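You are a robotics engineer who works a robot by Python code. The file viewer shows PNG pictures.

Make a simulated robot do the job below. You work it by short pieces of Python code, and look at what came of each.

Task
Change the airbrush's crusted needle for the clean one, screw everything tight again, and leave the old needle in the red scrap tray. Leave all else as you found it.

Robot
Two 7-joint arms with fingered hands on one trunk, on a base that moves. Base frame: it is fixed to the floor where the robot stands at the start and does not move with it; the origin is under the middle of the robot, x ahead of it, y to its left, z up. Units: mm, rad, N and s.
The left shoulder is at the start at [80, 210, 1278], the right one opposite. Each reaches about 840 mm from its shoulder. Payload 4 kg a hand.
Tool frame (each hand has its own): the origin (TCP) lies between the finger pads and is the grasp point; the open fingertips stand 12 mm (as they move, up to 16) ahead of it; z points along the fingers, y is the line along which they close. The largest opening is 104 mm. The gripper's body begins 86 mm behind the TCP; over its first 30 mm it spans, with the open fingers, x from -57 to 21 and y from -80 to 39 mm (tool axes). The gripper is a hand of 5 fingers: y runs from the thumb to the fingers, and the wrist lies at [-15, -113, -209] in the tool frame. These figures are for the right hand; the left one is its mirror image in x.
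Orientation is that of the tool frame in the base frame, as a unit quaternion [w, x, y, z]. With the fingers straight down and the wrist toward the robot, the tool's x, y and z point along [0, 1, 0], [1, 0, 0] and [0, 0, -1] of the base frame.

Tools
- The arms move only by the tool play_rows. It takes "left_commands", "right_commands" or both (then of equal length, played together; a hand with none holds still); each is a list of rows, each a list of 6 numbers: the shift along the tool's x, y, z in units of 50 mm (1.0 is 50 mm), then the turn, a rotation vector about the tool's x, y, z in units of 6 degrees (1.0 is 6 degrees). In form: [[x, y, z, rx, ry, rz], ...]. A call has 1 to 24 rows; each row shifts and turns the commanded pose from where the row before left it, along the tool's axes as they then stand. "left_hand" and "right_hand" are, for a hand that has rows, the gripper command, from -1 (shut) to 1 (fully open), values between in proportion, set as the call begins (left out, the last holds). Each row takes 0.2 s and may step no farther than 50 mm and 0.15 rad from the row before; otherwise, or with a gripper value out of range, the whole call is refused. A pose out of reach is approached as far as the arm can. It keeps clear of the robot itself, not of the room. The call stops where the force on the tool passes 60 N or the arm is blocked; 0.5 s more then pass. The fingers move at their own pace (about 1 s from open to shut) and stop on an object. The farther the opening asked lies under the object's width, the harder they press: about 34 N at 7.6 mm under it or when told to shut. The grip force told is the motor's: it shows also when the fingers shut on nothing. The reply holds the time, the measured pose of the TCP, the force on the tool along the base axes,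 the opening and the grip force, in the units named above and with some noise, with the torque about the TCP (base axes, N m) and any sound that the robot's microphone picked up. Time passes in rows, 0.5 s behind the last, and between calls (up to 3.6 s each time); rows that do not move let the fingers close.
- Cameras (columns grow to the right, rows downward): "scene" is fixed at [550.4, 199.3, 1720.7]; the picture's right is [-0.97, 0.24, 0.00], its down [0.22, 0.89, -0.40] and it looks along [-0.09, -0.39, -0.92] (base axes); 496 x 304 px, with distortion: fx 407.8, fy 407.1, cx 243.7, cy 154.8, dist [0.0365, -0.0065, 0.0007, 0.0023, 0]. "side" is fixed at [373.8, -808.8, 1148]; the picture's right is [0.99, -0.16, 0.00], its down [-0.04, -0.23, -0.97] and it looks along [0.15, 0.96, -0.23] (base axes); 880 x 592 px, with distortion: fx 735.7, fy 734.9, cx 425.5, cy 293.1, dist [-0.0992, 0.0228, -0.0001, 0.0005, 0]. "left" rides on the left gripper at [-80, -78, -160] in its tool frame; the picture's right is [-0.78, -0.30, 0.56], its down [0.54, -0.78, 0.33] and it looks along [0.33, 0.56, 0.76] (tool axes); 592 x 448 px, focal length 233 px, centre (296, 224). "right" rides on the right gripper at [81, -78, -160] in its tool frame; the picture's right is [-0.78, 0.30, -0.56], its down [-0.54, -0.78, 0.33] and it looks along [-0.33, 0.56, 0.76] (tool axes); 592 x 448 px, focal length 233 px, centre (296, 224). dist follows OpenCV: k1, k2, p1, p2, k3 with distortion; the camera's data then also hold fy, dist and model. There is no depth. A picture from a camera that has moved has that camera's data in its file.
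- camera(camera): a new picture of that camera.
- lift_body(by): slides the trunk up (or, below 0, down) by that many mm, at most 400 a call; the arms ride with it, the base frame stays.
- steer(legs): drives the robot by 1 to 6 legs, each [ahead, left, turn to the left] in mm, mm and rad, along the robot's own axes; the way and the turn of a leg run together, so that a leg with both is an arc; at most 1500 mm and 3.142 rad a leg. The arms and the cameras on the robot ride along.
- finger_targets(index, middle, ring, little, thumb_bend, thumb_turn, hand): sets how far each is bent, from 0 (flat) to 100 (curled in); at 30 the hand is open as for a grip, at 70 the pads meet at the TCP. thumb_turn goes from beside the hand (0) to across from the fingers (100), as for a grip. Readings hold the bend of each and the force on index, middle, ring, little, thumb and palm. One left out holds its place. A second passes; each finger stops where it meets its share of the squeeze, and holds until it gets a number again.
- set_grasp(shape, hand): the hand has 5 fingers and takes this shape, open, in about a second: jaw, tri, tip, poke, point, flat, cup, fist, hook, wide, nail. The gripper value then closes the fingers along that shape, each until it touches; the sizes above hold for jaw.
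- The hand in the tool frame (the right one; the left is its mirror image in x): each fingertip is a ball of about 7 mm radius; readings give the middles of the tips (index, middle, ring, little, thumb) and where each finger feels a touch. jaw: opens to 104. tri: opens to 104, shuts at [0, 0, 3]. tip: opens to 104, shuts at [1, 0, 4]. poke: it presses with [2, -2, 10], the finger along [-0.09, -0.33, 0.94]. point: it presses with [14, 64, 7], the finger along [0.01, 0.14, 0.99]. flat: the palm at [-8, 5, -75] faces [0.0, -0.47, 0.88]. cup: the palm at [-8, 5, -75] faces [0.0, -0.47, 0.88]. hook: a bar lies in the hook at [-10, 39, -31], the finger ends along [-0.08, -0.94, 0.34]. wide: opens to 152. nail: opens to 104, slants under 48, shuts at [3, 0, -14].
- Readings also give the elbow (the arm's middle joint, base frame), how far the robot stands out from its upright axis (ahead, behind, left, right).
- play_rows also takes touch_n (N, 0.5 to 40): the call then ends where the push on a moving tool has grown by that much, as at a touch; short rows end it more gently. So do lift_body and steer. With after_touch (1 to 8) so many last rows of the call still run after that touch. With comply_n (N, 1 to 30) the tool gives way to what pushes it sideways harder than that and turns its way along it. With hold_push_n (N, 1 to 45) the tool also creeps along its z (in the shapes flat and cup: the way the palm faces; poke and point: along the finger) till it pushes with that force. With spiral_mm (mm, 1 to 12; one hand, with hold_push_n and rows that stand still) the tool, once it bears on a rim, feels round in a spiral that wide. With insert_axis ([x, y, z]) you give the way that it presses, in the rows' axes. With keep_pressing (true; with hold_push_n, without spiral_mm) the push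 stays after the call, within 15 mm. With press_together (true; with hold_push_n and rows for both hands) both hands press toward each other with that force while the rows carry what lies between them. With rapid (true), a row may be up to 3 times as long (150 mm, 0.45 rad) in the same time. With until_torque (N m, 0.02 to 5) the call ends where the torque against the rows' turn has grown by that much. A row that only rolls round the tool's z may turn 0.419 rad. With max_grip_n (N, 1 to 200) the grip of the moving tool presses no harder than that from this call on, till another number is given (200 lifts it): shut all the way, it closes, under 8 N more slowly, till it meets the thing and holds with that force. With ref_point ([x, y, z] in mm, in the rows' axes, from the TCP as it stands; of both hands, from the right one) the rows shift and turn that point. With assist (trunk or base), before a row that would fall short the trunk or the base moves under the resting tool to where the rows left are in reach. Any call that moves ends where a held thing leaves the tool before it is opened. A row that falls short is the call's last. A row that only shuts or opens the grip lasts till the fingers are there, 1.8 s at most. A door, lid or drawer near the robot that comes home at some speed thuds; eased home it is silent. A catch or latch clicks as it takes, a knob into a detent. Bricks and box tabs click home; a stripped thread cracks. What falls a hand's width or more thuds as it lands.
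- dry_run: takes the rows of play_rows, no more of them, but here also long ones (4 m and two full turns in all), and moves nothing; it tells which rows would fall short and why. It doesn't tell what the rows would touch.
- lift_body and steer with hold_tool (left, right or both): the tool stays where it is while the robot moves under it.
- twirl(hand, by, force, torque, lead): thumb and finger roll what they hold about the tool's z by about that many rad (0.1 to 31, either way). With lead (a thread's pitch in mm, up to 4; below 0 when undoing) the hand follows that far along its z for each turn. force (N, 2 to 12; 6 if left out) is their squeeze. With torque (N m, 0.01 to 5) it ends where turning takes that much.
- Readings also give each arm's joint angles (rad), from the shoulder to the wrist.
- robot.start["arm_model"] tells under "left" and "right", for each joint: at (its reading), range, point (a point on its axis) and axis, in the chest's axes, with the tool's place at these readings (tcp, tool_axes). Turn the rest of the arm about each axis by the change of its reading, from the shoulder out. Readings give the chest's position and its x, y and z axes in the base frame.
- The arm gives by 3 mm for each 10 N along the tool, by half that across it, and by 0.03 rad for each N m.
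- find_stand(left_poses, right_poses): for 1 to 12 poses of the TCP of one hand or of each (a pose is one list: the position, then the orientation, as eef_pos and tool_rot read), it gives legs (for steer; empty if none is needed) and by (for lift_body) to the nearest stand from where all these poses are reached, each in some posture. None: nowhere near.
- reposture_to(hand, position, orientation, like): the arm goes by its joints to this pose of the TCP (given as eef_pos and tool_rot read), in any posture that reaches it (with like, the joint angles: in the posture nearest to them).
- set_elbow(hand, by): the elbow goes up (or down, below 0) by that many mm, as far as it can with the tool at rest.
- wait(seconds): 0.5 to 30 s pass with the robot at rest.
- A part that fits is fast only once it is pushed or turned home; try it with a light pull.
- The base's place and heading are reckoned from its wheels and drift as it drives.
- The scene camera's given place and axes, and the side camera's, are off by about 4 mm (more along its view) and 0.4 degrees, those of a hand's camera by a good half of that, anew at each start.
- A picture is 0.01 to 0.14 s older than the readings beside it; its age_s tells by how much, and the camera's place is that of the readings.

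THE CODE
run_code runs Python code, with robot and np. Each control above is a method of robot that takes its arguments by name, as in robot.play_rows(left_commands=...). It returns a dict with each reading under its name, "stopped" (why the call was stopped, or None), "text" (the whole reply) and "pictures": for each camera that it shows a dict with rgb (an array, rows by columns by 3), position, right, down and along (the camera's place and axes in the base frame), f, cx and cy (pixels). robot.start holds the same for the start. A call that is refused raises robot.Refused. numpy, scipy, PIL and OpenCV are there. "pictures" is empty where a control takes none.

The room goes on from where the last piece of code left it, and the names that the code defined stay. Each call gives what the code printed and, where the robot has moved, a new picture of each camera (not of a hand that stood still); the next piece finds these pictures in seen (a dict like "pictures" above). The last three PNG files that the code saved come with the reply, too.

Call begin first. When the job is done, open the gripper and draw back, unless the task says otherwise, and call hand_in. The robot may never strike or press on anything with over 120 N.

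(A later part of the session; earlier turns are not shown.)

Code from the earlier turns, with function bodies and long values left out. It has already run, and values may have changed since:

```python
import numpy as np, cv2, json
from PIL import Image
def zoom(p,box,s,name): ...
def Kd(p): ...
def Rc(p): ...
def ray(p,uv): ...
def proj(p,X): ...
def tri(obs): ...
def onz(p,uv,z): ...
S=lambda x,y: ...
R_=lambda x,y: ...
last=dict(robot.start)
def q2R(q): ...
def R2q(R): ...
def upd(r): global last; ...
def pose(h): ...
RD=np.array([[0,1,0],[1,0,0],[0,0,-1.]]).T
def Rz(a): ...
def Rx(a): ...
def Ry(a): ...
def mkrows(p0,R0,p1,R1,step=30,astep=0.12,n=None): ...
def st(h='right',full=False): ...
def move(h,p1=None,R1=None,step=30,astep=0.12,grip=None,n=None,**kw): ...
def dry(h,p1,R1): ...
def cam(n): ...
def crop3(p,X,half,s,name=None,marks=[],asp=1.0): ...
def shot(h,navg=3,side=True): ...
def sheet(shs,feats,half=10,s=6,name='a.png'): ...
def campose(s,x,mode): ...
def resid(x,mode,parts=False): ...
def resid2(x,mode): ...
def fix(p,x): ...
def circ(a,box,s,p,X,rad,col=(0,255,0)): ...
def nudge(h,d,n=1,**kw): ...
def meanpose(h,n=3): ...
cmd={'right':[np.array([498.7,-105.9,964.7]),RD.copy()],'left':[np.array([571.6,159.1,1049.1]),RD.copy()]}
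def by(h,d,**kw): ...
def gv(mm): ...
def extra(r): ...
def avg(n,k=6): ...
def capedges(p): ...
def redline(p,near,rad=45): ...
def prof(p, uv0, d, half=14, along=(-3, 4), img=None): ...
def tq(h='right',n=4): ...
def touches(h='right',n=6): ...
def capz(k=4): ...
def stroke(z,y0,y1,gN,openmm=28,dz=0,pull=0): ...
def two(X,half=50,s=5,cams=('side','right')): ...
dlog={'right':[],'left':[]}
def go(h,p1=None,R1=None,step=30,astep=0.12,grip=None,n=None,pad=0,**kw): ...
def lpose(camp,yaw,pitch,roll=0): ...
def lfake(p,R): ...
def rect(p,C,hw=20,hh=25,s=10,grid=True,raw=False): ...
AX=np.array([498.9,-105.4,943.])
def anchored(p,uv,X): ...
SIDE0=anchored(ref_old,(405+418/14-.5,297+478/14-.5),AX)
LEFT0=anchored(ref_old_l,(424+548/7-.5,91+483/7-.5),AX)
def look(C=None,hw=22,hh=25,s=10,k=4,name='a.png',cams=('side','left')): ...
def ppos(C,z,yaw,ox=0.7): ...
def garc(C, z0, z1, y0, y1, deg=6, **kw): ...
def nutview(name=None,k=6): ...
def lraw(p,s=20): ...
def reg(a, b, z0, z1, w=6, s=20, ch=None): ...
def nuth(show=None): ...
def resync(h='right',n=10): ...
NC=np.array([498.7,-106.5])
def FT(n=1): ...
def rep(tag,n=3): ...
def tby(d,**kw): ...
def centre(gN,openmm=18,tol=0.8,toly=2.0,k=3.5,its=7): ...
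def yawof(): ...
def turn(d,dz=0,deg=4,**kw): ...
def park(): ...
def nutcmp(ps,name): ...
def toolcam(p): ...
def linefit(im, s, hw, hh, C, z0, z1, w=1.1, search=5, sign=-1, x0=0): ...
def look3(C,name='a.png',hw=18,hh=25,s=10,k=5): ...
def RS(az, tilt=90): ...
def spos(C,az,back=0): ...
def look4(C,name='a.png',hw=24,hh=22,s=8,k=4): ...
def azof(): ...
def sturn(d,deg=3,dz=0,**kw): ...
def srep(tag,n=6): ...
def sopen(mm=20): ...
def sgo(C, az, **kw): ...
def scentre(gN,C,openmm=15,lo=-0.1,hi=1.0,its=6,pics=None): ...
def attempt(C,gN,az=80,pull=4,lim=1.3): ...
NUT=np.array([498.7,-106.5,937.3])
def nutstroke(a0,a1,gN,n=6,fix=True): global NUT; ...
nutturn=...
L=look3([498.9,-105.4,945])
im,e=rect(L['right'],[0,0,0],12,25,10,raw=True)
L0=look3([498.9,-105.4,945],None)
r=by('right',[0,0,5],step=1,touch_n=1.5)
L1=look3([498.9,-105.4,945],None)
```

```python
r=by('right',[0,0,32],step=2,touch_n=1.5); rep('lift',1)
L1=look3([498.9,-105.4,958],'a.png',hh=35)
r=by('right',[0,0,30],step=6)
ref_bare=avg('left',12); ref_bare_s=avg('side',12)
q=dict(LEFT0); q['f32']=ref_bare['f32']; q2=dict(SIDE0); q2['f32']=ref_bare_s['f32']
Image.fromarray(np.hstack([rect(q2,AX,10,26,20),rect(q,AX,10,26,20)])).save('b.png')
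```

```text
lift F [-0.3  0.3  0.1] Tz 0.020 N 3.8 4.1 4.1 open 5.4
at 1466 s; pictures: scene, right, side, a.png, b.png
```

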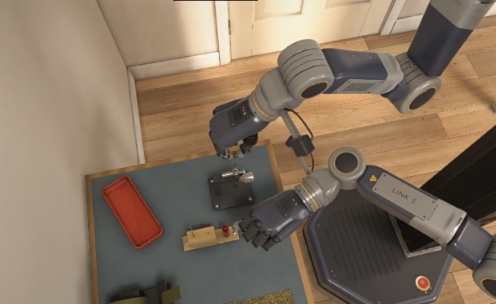

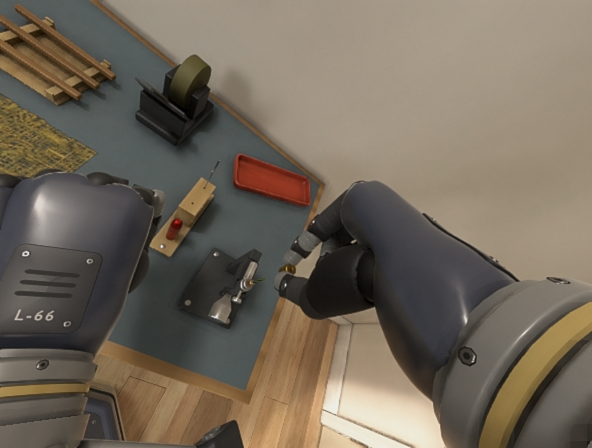

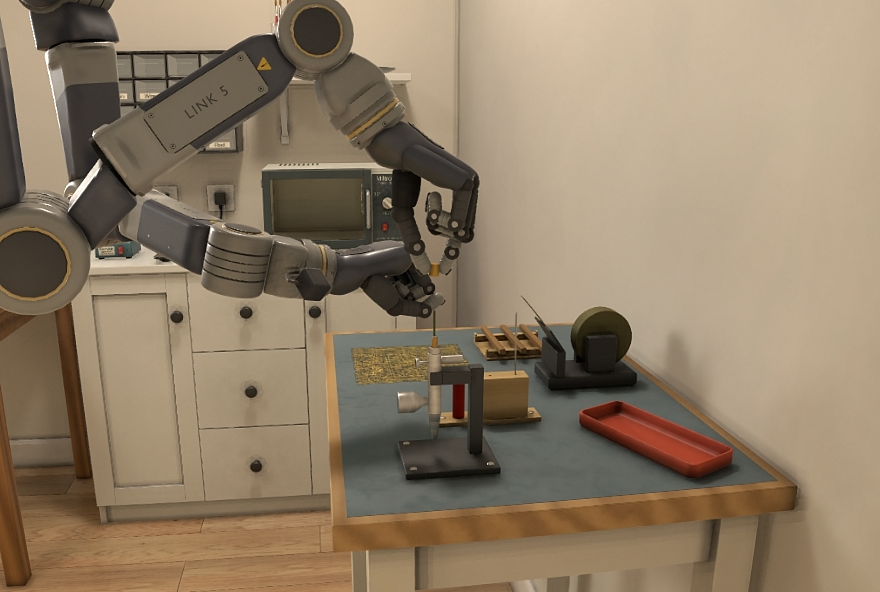

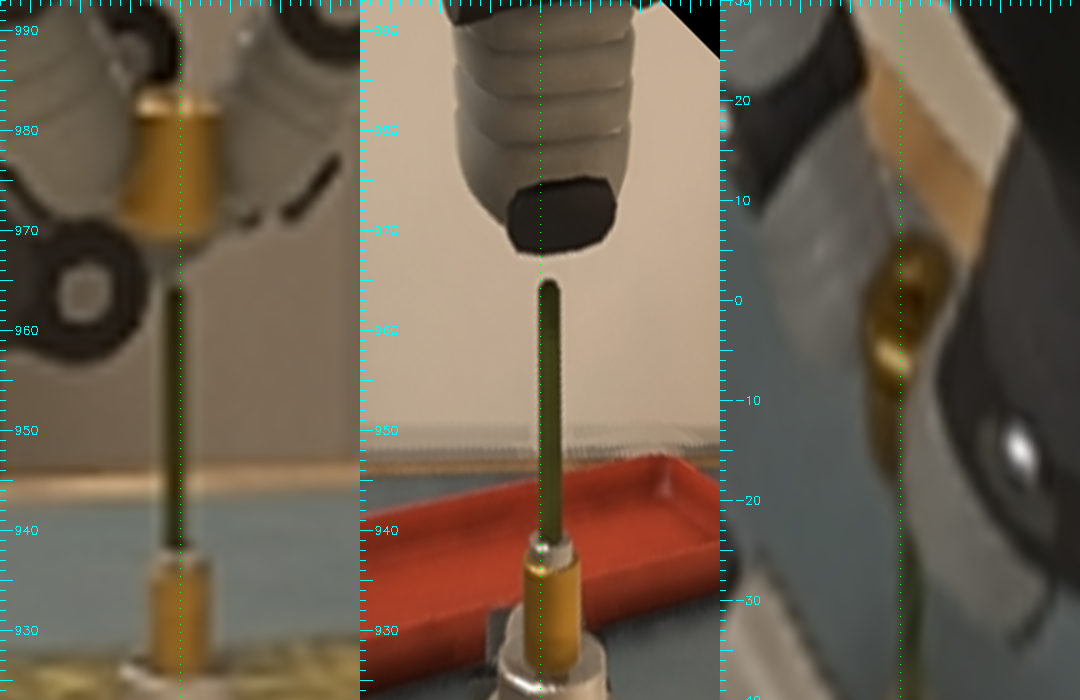

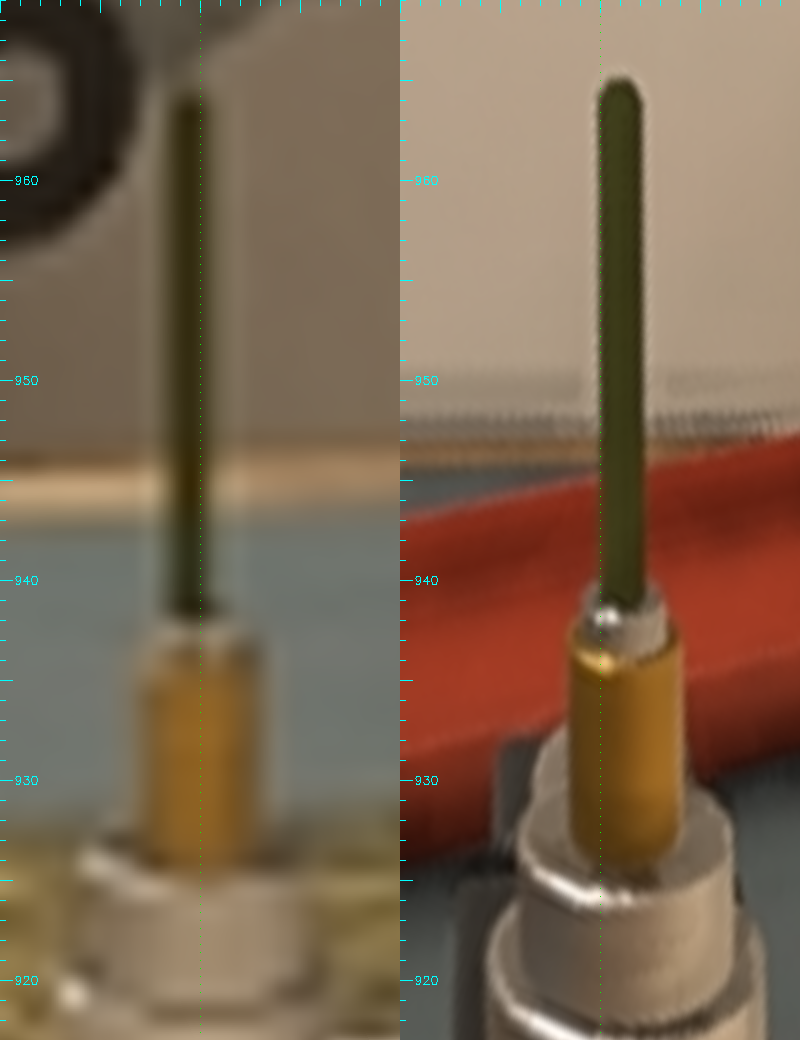

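```python
NP=np.array([612.,-112.])
print(dry('right',*ppos(NP,812,90)).split('\n')[0])
go('right',*ppos(NC,1025,0),step=8)
go('right',*ppos(NP,1025,90),step=10,astep=0.08); st(full=True)
r=go('right',*ppos(NP,900,90),step=12,touch_n=4); st()
r=go('right',*ppos(NP,828,90),step=8,touch_n=3); st(full=True); print(last['right_elbow'])
L=look3([612,-112,815],hh=25)
```

```text
right hand would fall short: row 11 (row 11: joint 4 at its end (1 is at the shoulder); short by 21.0 mm and 0.14 rad; the last pose is in reach with the trunk moved by -100.0 mm; with assist the robot looks for a place from which the rows are in reach)
right t 1470.9 p [ 614.8 -111.9 1025.4] zax [-0.002  0.002 -1.   ] yax [0.002 1.    0.002] F [0.3, -0.3, -0.2] T [0.01, 0.02, -0.04] open 3.2 grip 4.4 stop None
  tips [[1.1, 8.9, 3.7], [-8.5, -2.8, -55.1], [-25.6, -6.2, -62.5], [-36.4, -6.2, -67.4], [-0.1, -11.0, 2.9]] ff [3.9, 0.0, 0.0, 0.1, 3.9, 0.0] bend [67.0, 98.0, 100.0, 100.0, 69.0, 100.0] j [-0.052, 1.068, 0.248, 0.66, 0.436, -1.738, -1.564]
right t 1477.1 p [ 612.6 -111.9  899. ] zax [ 0.     0.002 -1.   ] yax [0.002 1.    0.002] F [-0.2, 0.5, 1.0] T [0.0, -0.02, 0.0] open 3.4 grip 4.0 stop None
right t 1478.7 p [ 612.1 -112.4  874.6] zax [ 0.     0.004 -1.   ] yax [0.004 1.    0.004] F [-0.5, -0.1, 0.7] T [-0.03, 0.0, 0.01] open 3.4 grip 3.9 stop None
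  tips [[1.1, 8.9, 3.7], [-8.5, -2.8, -55.1], [-25.6, -6.2, -62.5], [-36.4, -6.2, -67.4], [1.4, -10.7, 3.3]] ff [4.2, 0.0, 0.1, 0.0, 4.2, 0.0] bend [67.0, 98.0, 100.0, 100.0, 69.0, 100.0] j [0.024, 1.121, 0.246, 0.037, 0.445, -1.26, -1.854]
[341.4, -210.3, 1189.9]
at 1479 s; pictures: scene, right, side, a.png
```

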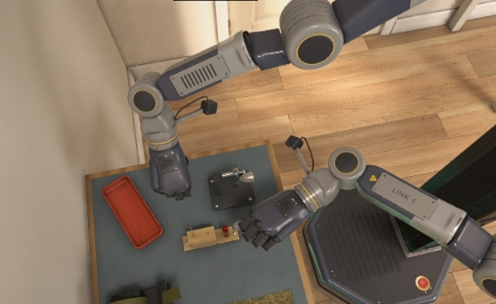

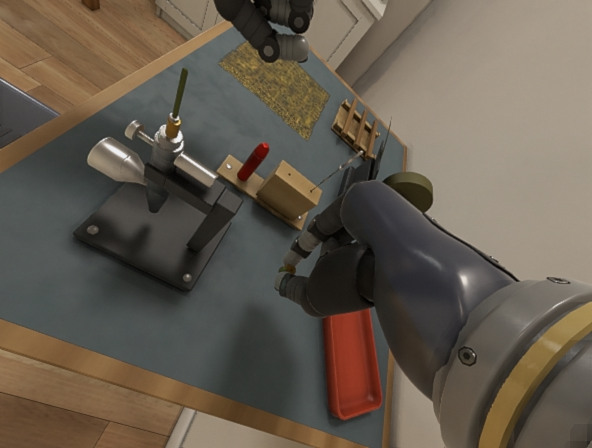

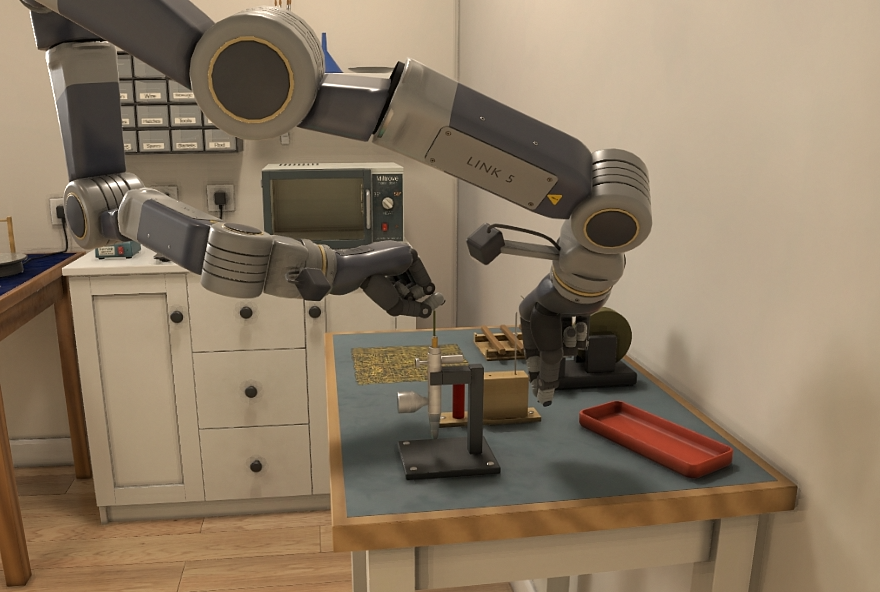

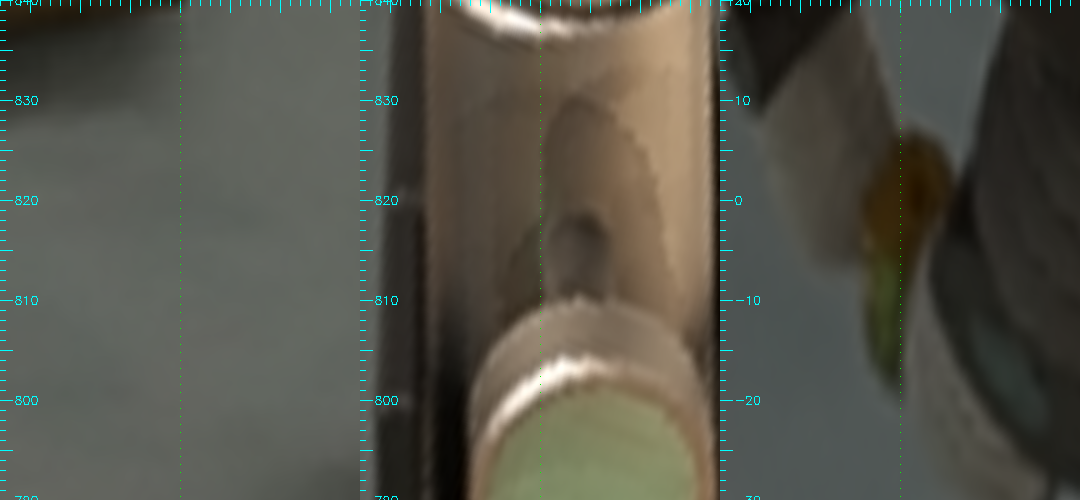

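```python
print(r['text'].split('\n')[-3:])
p,R=pose('right'); cmd['right']=[p,Rz(90)@RD]; dlog['right'][:]=[]
r=by('right',[0,0,30],step=8); st(); extra(r)
r=upd(robot.lift_body(by=-110,hold_tool='both')); st(full=True); st('left',True); extra(r); print(last['right_elbow'],last['left_elbow'],last['chest position'])
```

```text
['stands out: [675.0, 270.0, 296.0, 282.0]', 'chest position: [3.8, -0.6, 1336.9]', 'chest axes: [[1.0, 0.0, -0.0027], [0.0, 1.0, 0.0004], [0.0027, -0.0004, 1.0]]']
right t 1480.6 p [ 611.  -112.8  905.6] zax [ 0.     0.002 -1.   ] yax [0.002 1.    0.002] F [0.5, -0.3, 0.0] T [0.0, 0.05, -0.02] open 1.5 grip 4.3 stop None
right_touch: [[1.5, 5.7, 5.1], -, -, -, [0.0, -3.5, 4.8]]
right t 1482.8 p [ 611.5 -112.8  905.9] zax [ 0.     0.002 -1.   ] yax [0.004 1.    0.002] F [0.5, -0.8, 0.0] T [0.03, -0.01, 0.01] open 5.5 grip 4.0 stop None
  tips [[1.6, 10.2, 4.0], [-8.5, -2.8, -55.1], [-25.6, -6.2, -62.5], [-36.4, -6.2, -67.4], [0.8, -10.7, 3.1]] ff [4.3, 0.0, 0.1, 0.1, 4.2, 0.0] bend [67.0, 98.0, 100.0, 100.0, 68.0, 100.0] j [-0.058, 1.049, 0.271, 0.658, 0.417, -1.724, -1.583]
left t 1482.8 p [515.3  31.5 921. ] zax [ 0.603  0.222 -0.766] yax [0.72  0.261 0.643] F [-0.6, -0.1, -0.4] T [0.01, 0.02, 0.0] open 96.2 grip 0.1 stop None
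  tips [[-6.8, -5.4, -57.9], [9.3, -7.1, -58.7], [25.1, -10.3, -61.9], [37.0, -10.1, -66.6], [-20.1, 18.3, -18.9]] ff [0.1, 0.0, 0.0, 0.0, 0.1, 0.0] bend [100.0, 100.0, 100.0, 100.0, 85.0, 85.0] j [-0.464, 0.199, -0.431, 1.587, -1.196, -1.314, 1.299]
right_touch: [[0.9, 4.8, 3.9], -, -, -, [0.9, -4.5, 3.4]]
[329.3, -189.6, 1064.1] [119.2, 198.2, 930.9] [4.1, -1.1, 1228.8]
at 1483 s; pictures: scene, right, side
```

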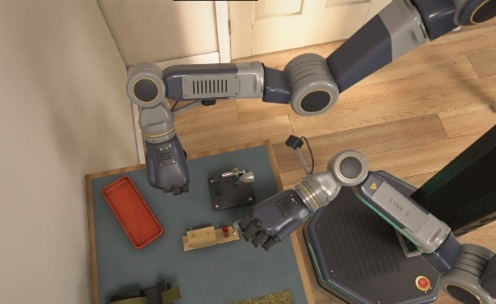

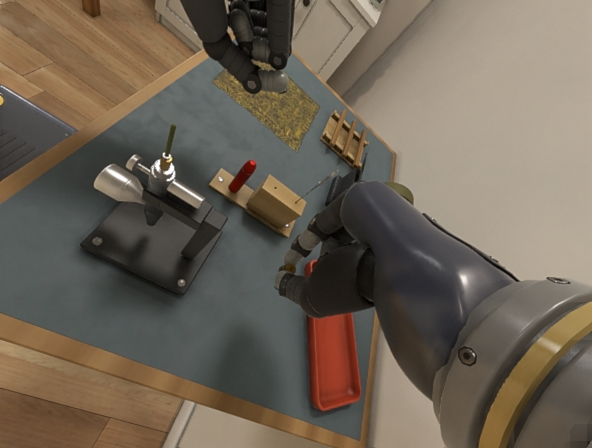

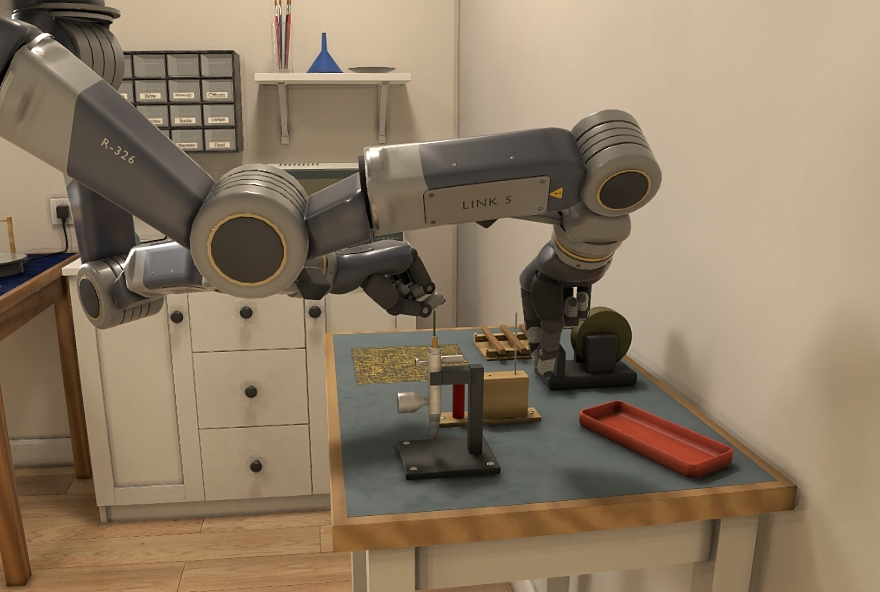

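```python
p,R=pose('right'); cmd['right']=[p,Rz(90)@RD]; cmd['left']=list(pose('left'))
print(dry('right',*ppos(NP,808,90)).split('\n')[0])
r=go('right',*ppos(NP,822,90),step=8,touch_n=3); st(full=True); print(last['right_elbow'])
def zoomc(X,half=25,s=10,cams=('side','right'),k=4): return two(X,half,s,cams)
a=zoomc([612,-112,812])
r=by('right',[0,0,-16],step=0.8,touch_n=1.5); st(); f,t=rep('down',2); print(cmd['right'][0])
Image.fromarray(np.vstack([a,zoomc([612,-112,812])])).save('a.png')
```

```text
every row is in reach
right t 1486.5 p [ 613.4 -112.2  821.5] zax [ 0.     0.002 -1.   ] yax [0.004 1.    0.002] F [-0.2, 0.4, -0.3] T [-0.02, -0.02, 0.01] open 5.5 grip 4.0 stop None
  tips [[1.6, 10.2, 4.0], [-8.5, -2.8, -55.1], [-25.6, -6.2, -62.5], [-36.4, -6.2, -67.4], [1.0, -10.1, 3.1]] ff [4.3, 0.1, 0.0, 0.0, 4.3, 0.0] bend [67.0, 98.0, 100.0, 100.0, 68.0, 100.0] j [-0.026, 1.028, 0.264, 0.407, 0.421, -1.494, -1.719]
[327.7, -199.4, 1056.5]
STOP stopped in row 15 (right hand): the force on the tool changed by as much as was asked; the commanded pose now lies on the row's line, as far along as the tool got
right t 1490.1 p [ 612.3 -111.   813.2] zax [ 0.     0.002 -1.   ] yax [0.004 1.    0.002] F [0.3, 0.1, 0.5] T [-0.01, 0.01, -0.01] open 5.6 grip 3.9 stop stopped in row 15 (right hand): the force on the tool changed by as much as was asked; the commanded pose now lies on the row's line, as far along as the tool got
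down F [-0.1 -0.3 -0.3] Tz -0.020 N 4.1 4.6 4.3 open 5.6
[ 612.7  -112.    812.95]
at 1491 s; pictures: scene, right, side, a.png
```

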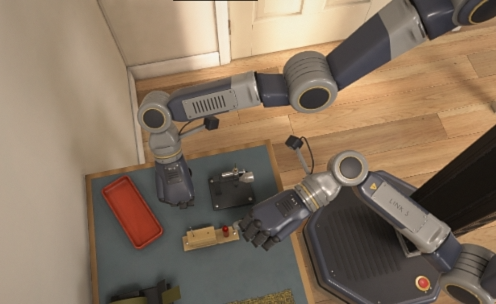

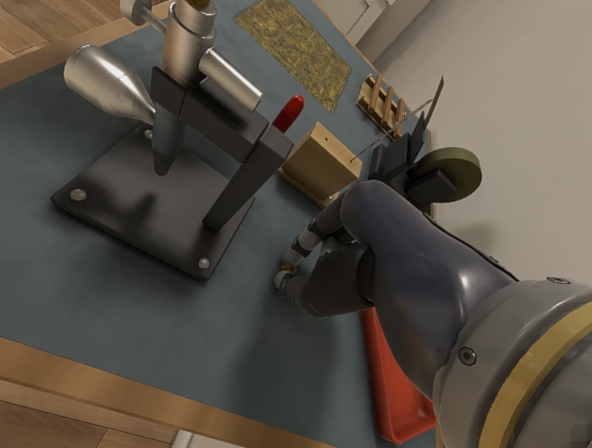

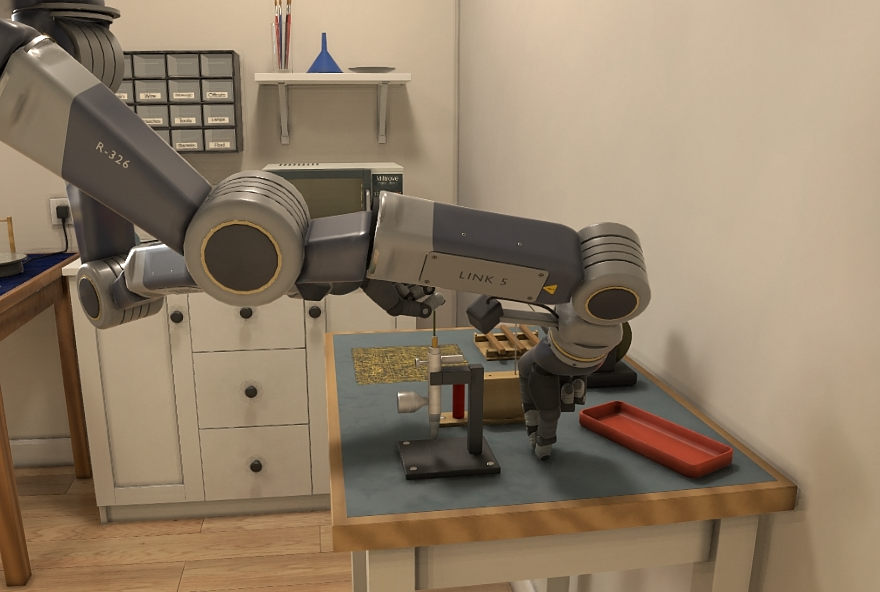

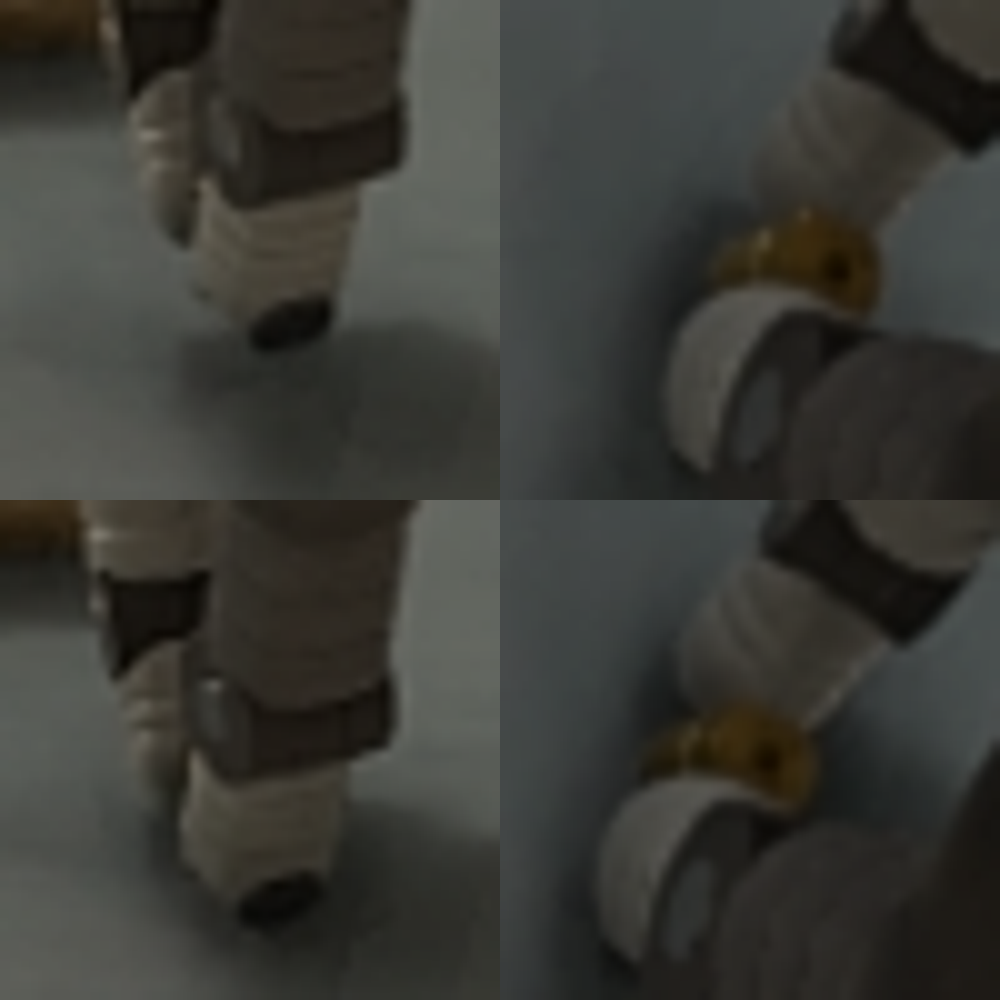

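```python
r=by('right',[0,0,-0.8],n=1); f,t=rep('press',2)
if f[2]>-0.7: r=by('right',[0,0,-0.7],n=1); f,t=rep('press',2)
NUTPARK=cmd['right'][0].copy(); print(NUTPARK)
nutpark_closed=avg('right',6)
r=go('right',grip=gv(18),n=6); rep('open',1); extra(r)
nutpark_open=avg('right',6); a=zoomc([612,-112,812])
r=by('right',[0,0,25],step=4); b=zoomc([612,-112,808])
Image.fromarray(np.vstack([a,b])).save('a.png')
```

```text
press F [ 0.9  0.1 -2.3] Tz 0.005 N 3.5 6.1 5.1 open 5.6
[ 612.7  -112.    812.15]
open F [ 0.2  0.  -2.1] Tz -0.020 N 0.0 2.6 0.3 open 15.1
right_mean force: [-0.18, -0.14, 1.34]
right_touch: [[3.2, 15.7, 12.6], -, -, -, [4.5, -19.1, 12.4]]
at 1497 s; pictures: scene, right, side, a.png
```

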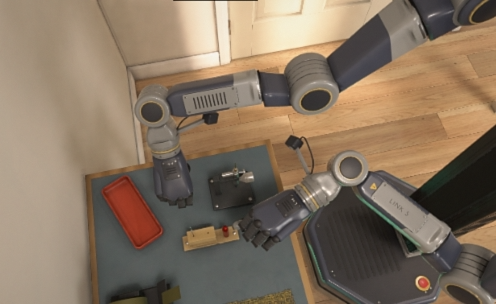

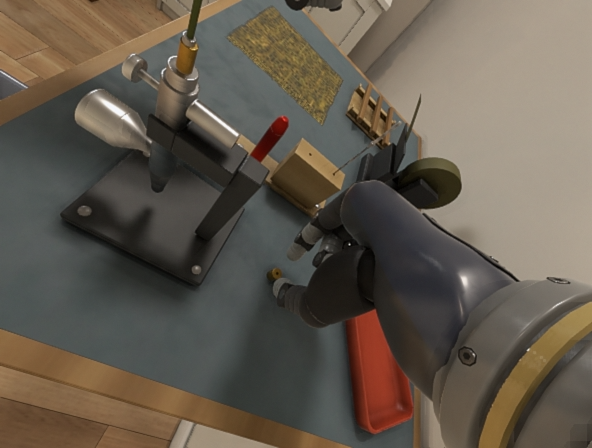

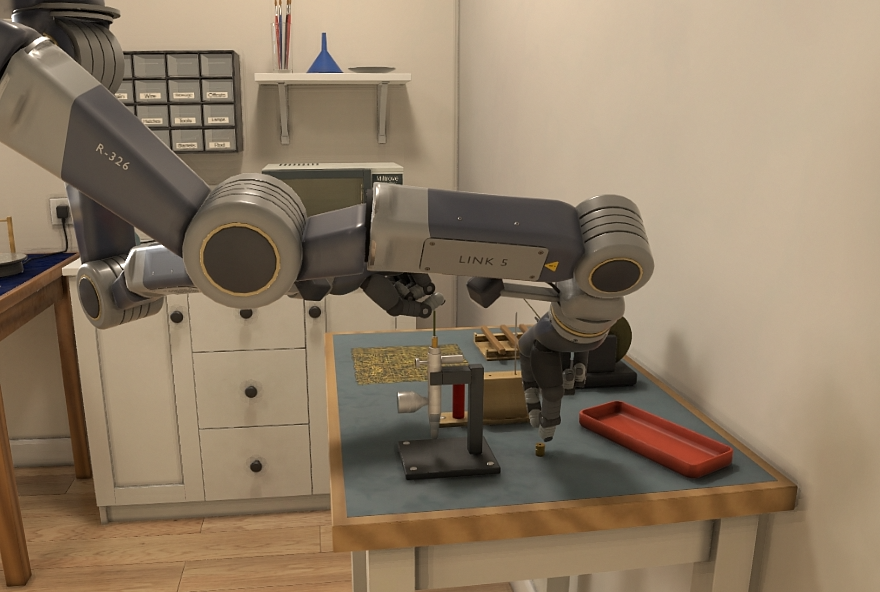

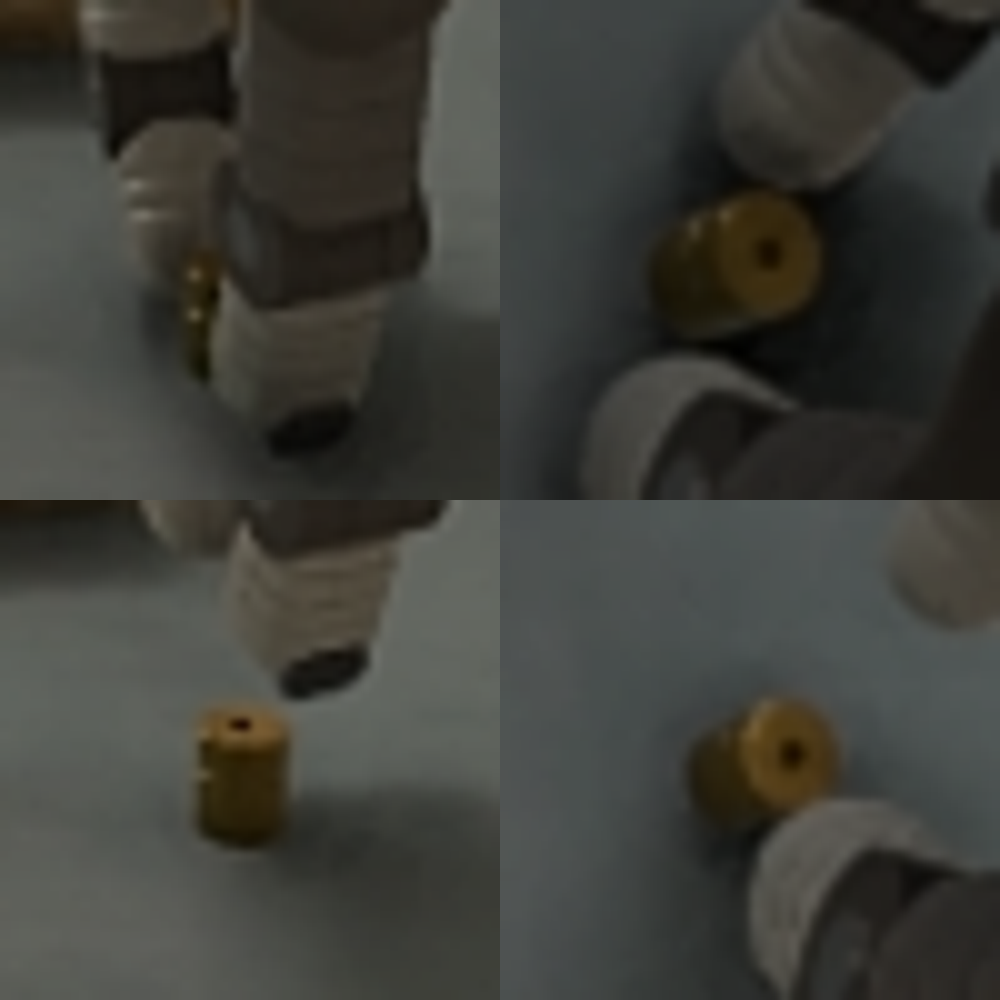

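```python
nutpark_side=avg('side',8)
by('right',[0,0,110],step=15)
r=upd(robot.lift_body(by=90,hold_tool='left')); st(full=True); st('left'); extra(r)
cmd['right']=[pose('right')[0],Rz(90)@RD]; dlog['right'][:]=[]
go('right',*ppos(NC,1030,0,1.1),step=15,astep=0.1,grip=gv(15)); go('right',*ppos(NC,1005,0,1.1),step=10); go('right',*ppos(NC,985,0,1.1),step=10); resync()
r=go('right',*ppos(NC,958,0,1.1),step=5,touch_n=2.5); st(full=True); print(last['right_elbow'])
L=look3([498.9,-105.4,950])
im,e=rect(L['right'],[0,0,0],12,25,10,raw=True); print(linefit(im,10,12,25,[0,0,0],-8,3))
```

```text
right t 1501.3 p [ 611.6 -110.8 1036.3] zax [ 0.     0.002 -1.   ] yax [0.004 1.    0.002] F [0.4, -0.7, 0.0] T [-0.05, -0.03, 0.02] open 20.2 grip 0.1 stop None
  tips [[0.0, 15.7, 4.3], [-8.2, -3.1, -47.1], [-25.0, -6.5, -55.9], [-35.5, -8.0, -61.8], [0.7, -16.5, 2.1]] ff [0.1, 0.1, 0.0, 0.0, 0.0, 0.1] bend [63.0, 93.0, 95.0, 96.0, 62.0, 100.0] j [-0.066, 1.094, 0.269, 0.712, 0.422, -1.805, -1.527]
left t 1501.3 p [515.   30.8 919.9] zax [ 0.603  0.222 -0.766] yax [0.72  0.261 0.643] F [-0.2, 0.7, 0.7] T [0.0, -0.03, -0.02] open 96.2 grip 0.0 stop None

resync [-0.23 -0.2   1.07]
right t 1508.5 p [ 499.  -107.4  957.1] zax [ 0.  0. -1.] yax [ 1.    -0.001  0.   ] F [0.2, -0.5, -0.2] T [-0.02, 0.01, 0.0] open 15.5 grip 0.1 stop None
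  tips [[1.0, 13.9, 4.3], [-9.2, -3.7, -46.7], [-25.4, -7.1, -54.5], [-35.5, -8.0, -61.8], [0.0, -16.9, 3.5]] ff [0.1, 0.1, 0.0, 0.0, 0.1, 0.0] bend [64.0, 93.0, 95.0, 96.0, 64.0, 100.0] j [-0.572, 0.257, 0.344, 1.761, -0.216, -1.365, 0.187]
[124.0, -174.5, 1024.3]
(np.float64(1.37), np.float64(0.0003), np.float64(0.06), 12)
at 1509 s; pictures: scene, right, side, a.png
```

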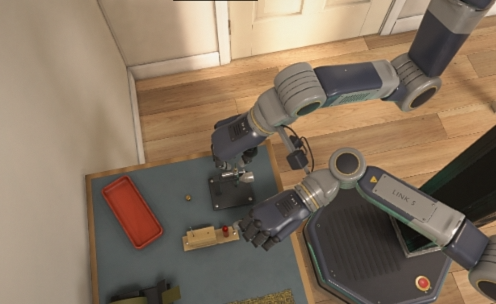

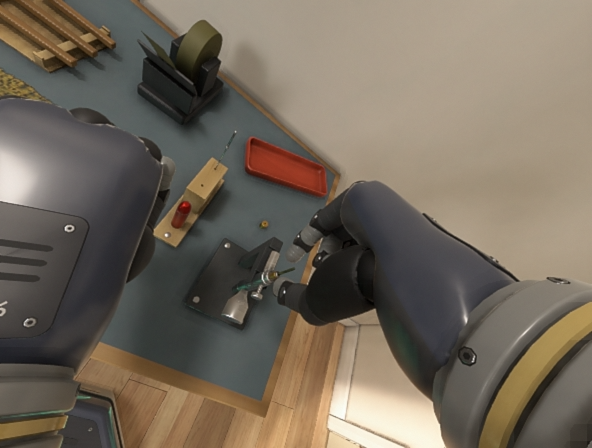

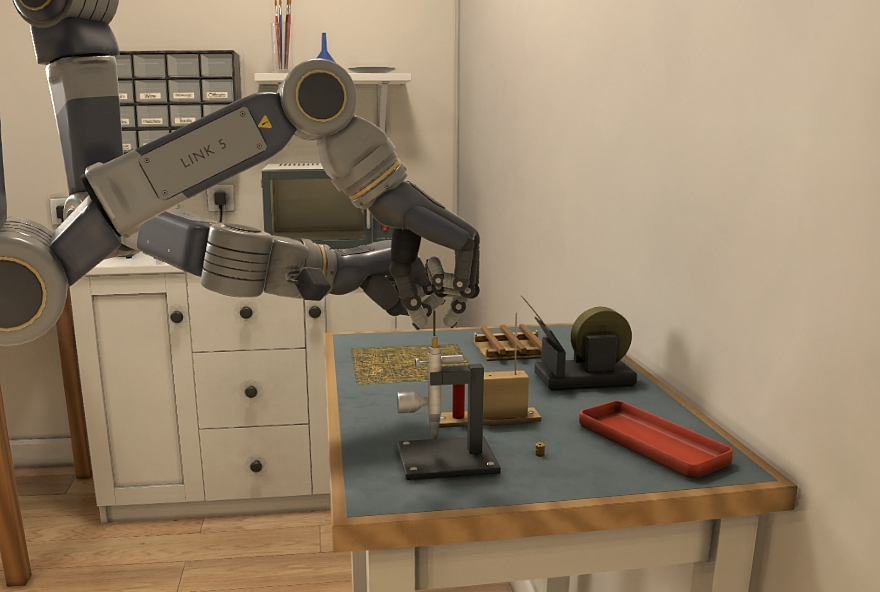

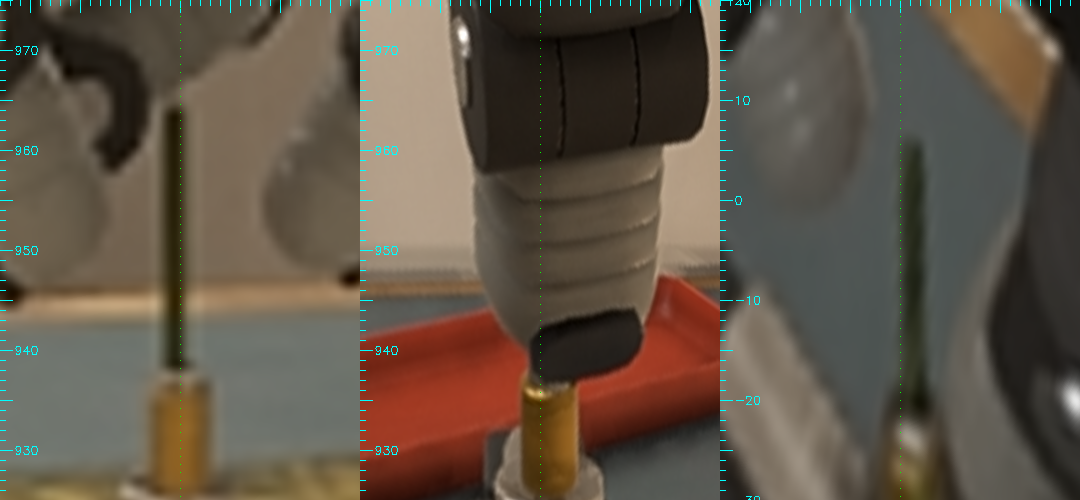

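```python
by('right',[-0.9,-0.5,0],n=1)
v=toolcam(avg('right',4)); im,e=rect(v,[0,0,0],12,25,10,raw=True); print(linefit(im,10,12,25,[0,0,0],-8,3))
r=go('right',grip=-1,n=14,max_grip_n=4); rep('grip',2); print(last['right_fingertips'][0],last['right_fingertips'][4],r.get('right_touch'))
L0=look3([498.9,-105.4,955],None)
for d in (2,2,4,12):
    r=by('right',[0,0,d],step=2); f,t=rep('pull',1)
    if f[2]>1.6: break
L1=look3([498.9,-105.4,955],None)
Image.fromarray(np.vstack([L0['im'],L1['im']])).save('a.png')
```

```text
(np.float64(0.17), np.float64(0.0007), np.float64(0.08), 12)
grip F [-0.3  0.4 -0.8] Tz -0.015 N 4.1 4.3 4.1 open 0.1
[0.6, 5.6, 3.6] [0.5, -6.7, 3.3] [[1.0, 0.5, 4.3], None, None, None, [0.5, -2.0, 3.3]]
pull F [-0.7  0.4 -0.1] Tz 0.010 N 3.9 4.1 3.9 open 0.1
pull F [-0.3 -0.   0.2] Tz 0.000 N 3.7 4.0 3.8 open 0.1
pull F [ 0.2  0.2 -0.1] Tz -0.020 N 2.6 3.3 3.1 open 0.1
pull F [ 0.   0.4 -0.1] Tz 0.010 N 2.5 3.2 3.1 open 0.1
at 1519 s; pictures: scene, right, side, a.png
```

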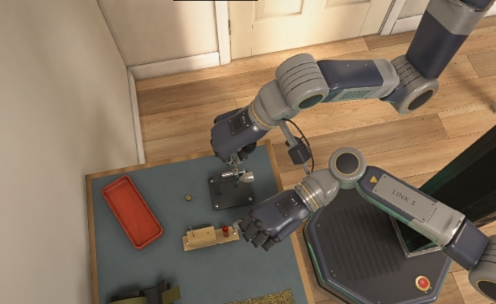

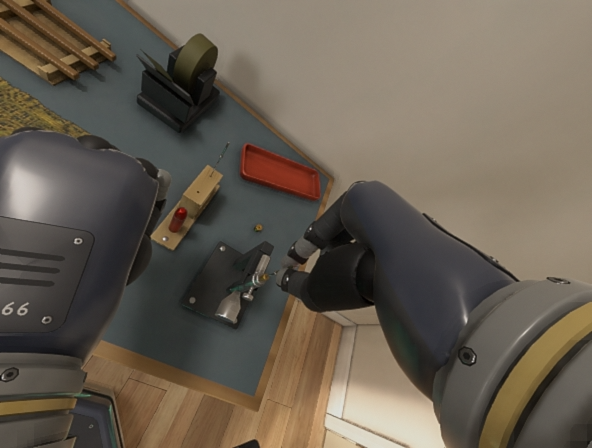

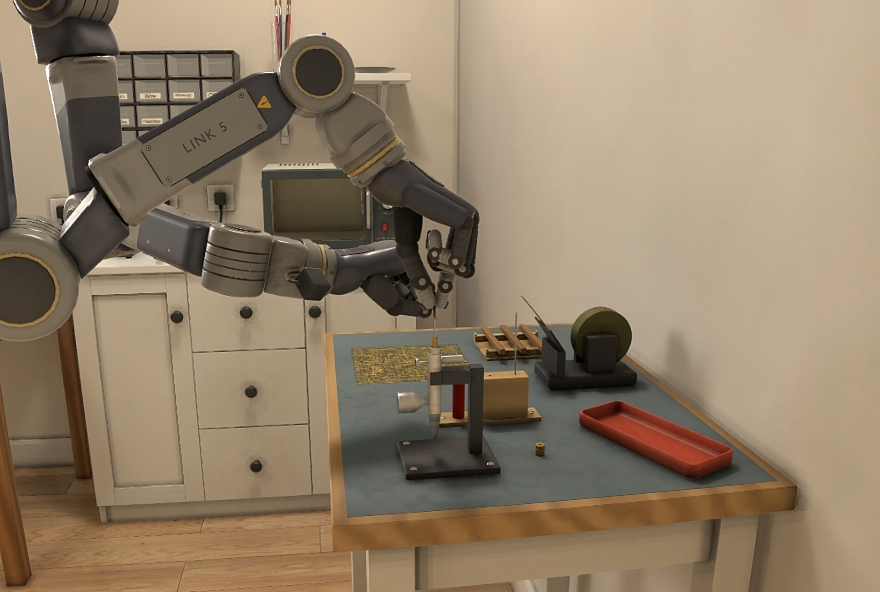

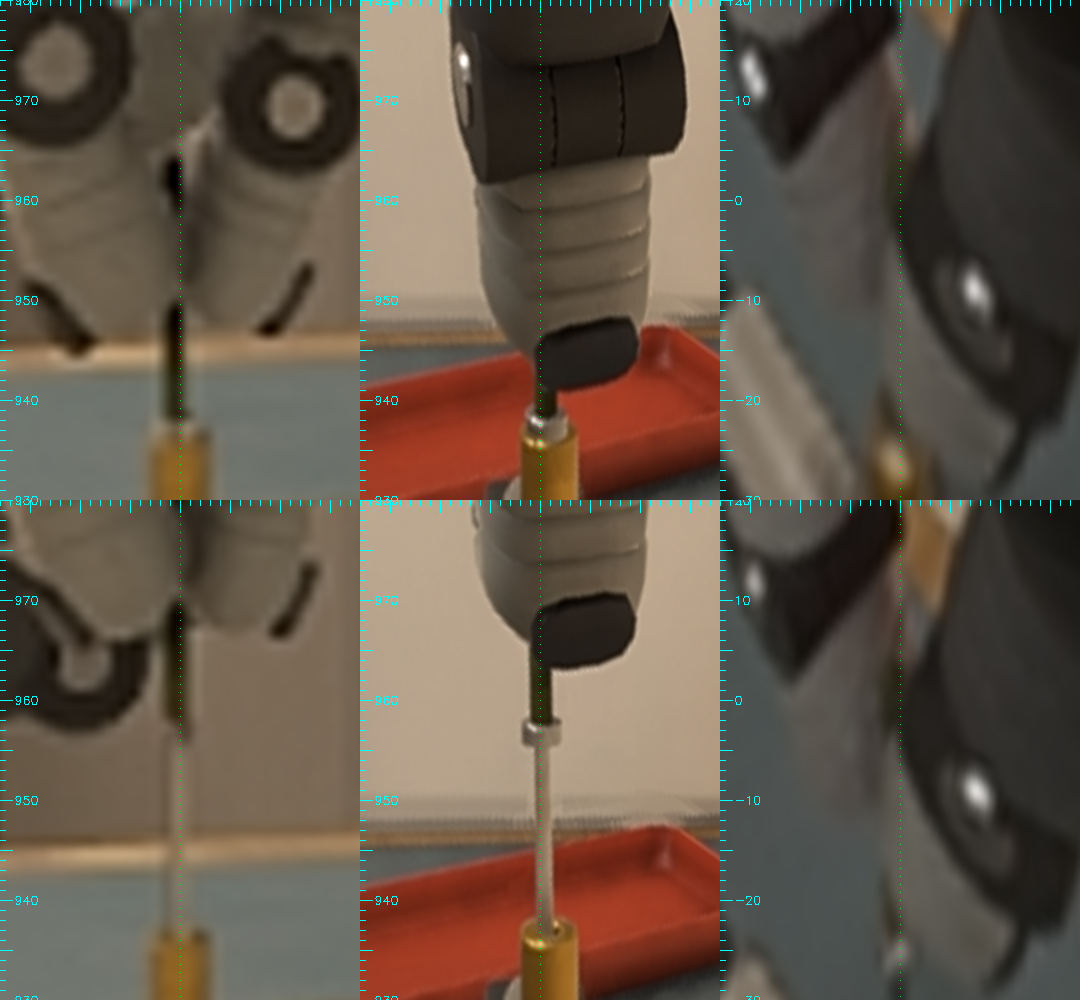

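```python
for d in (30,35):
    r=by('right',[0,0,d],step=4,touch_n=2); f,t=rep('pull',1); print(last['right_fingertips'][0],last['right_fingertips'][4],last.get('right_touch'))
    if r['stopped']: break
def handview(k=6,hh=45,zc=-30):
    v=toolcam(avg('right',k)); return rect(v,[0,0,zc],15,hh,10)
def tall(zc,hh=45,k=6):
    L=look([498.9,-105.4,zc],15,hh,10,k,None); return L['im']
a=np.hstack([tall(975),handview()])
for i in range(3):
    upd(robot.wait(seconds=12)); print(last['right_grasp_force'],last['right_finger forces'],last['right_fingertips'][0],last['right_fingertips'][4],last.get('right_touch'))
Image.fromarray(np.hstack([a,handview()])).save('a.png'); print(cmd['right'][0],last['right_joint angles'])
```

```text
pull F [-0.2  0.   0.2] Tz 0.010 N 2.8 3.1 3.1 open 0.1
[1.9, 6.0, 4.6] [0.4, -6.4, 3.3] [[1.4, 1.1, 4.8], None, None, None, [1.9, -2.7, 2.8]]
pull F [ 0.1 -0.1  0.3] Tz 0.010 N 3.5 0.0 0.0 open 0.1
[2.0, 3.7, 3.6] [-0.4, -4.7, 2.9] [[2.8, 0.1, 4.1], None, None, None, [1.5, -1.6, 3.4]]
3.0 [0.0, 0.0, 0.1, 0.0, 0.0, 0.0] [2.1, 1.0, 3.3] [-0.7, -5.2, 3.3] [[2.8, 0.1, 4.1], None, None, None, [1.5, -1.6, 3.4]]
2.6 [0.0, 0.0, 0.1, 0.1, 0.0, 0.1] [2.1, 1.0, 3.3] [-0.7, -5.2, 3.3] [[2.8, 0.1, 4.1], None, None, None, [1.5, -1.6, 3.4]]
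2.8 [0.0, 0.0, 0.0, 0.0, 0.0, 0.0] [2.1, 1.0, 3.3] [-0.7, -5.2, 3.3] [[2.8, 0.1, 4.1], None, None, None, [1.5, -1.6, 3.4]]
[ 497.8 -108.1 1043. ] [-0.574, 0.45, 0.36, 1.88, -0.272, -1.648, 0.084]
at 1560 s; pictures: scene, right, side, a.png
```

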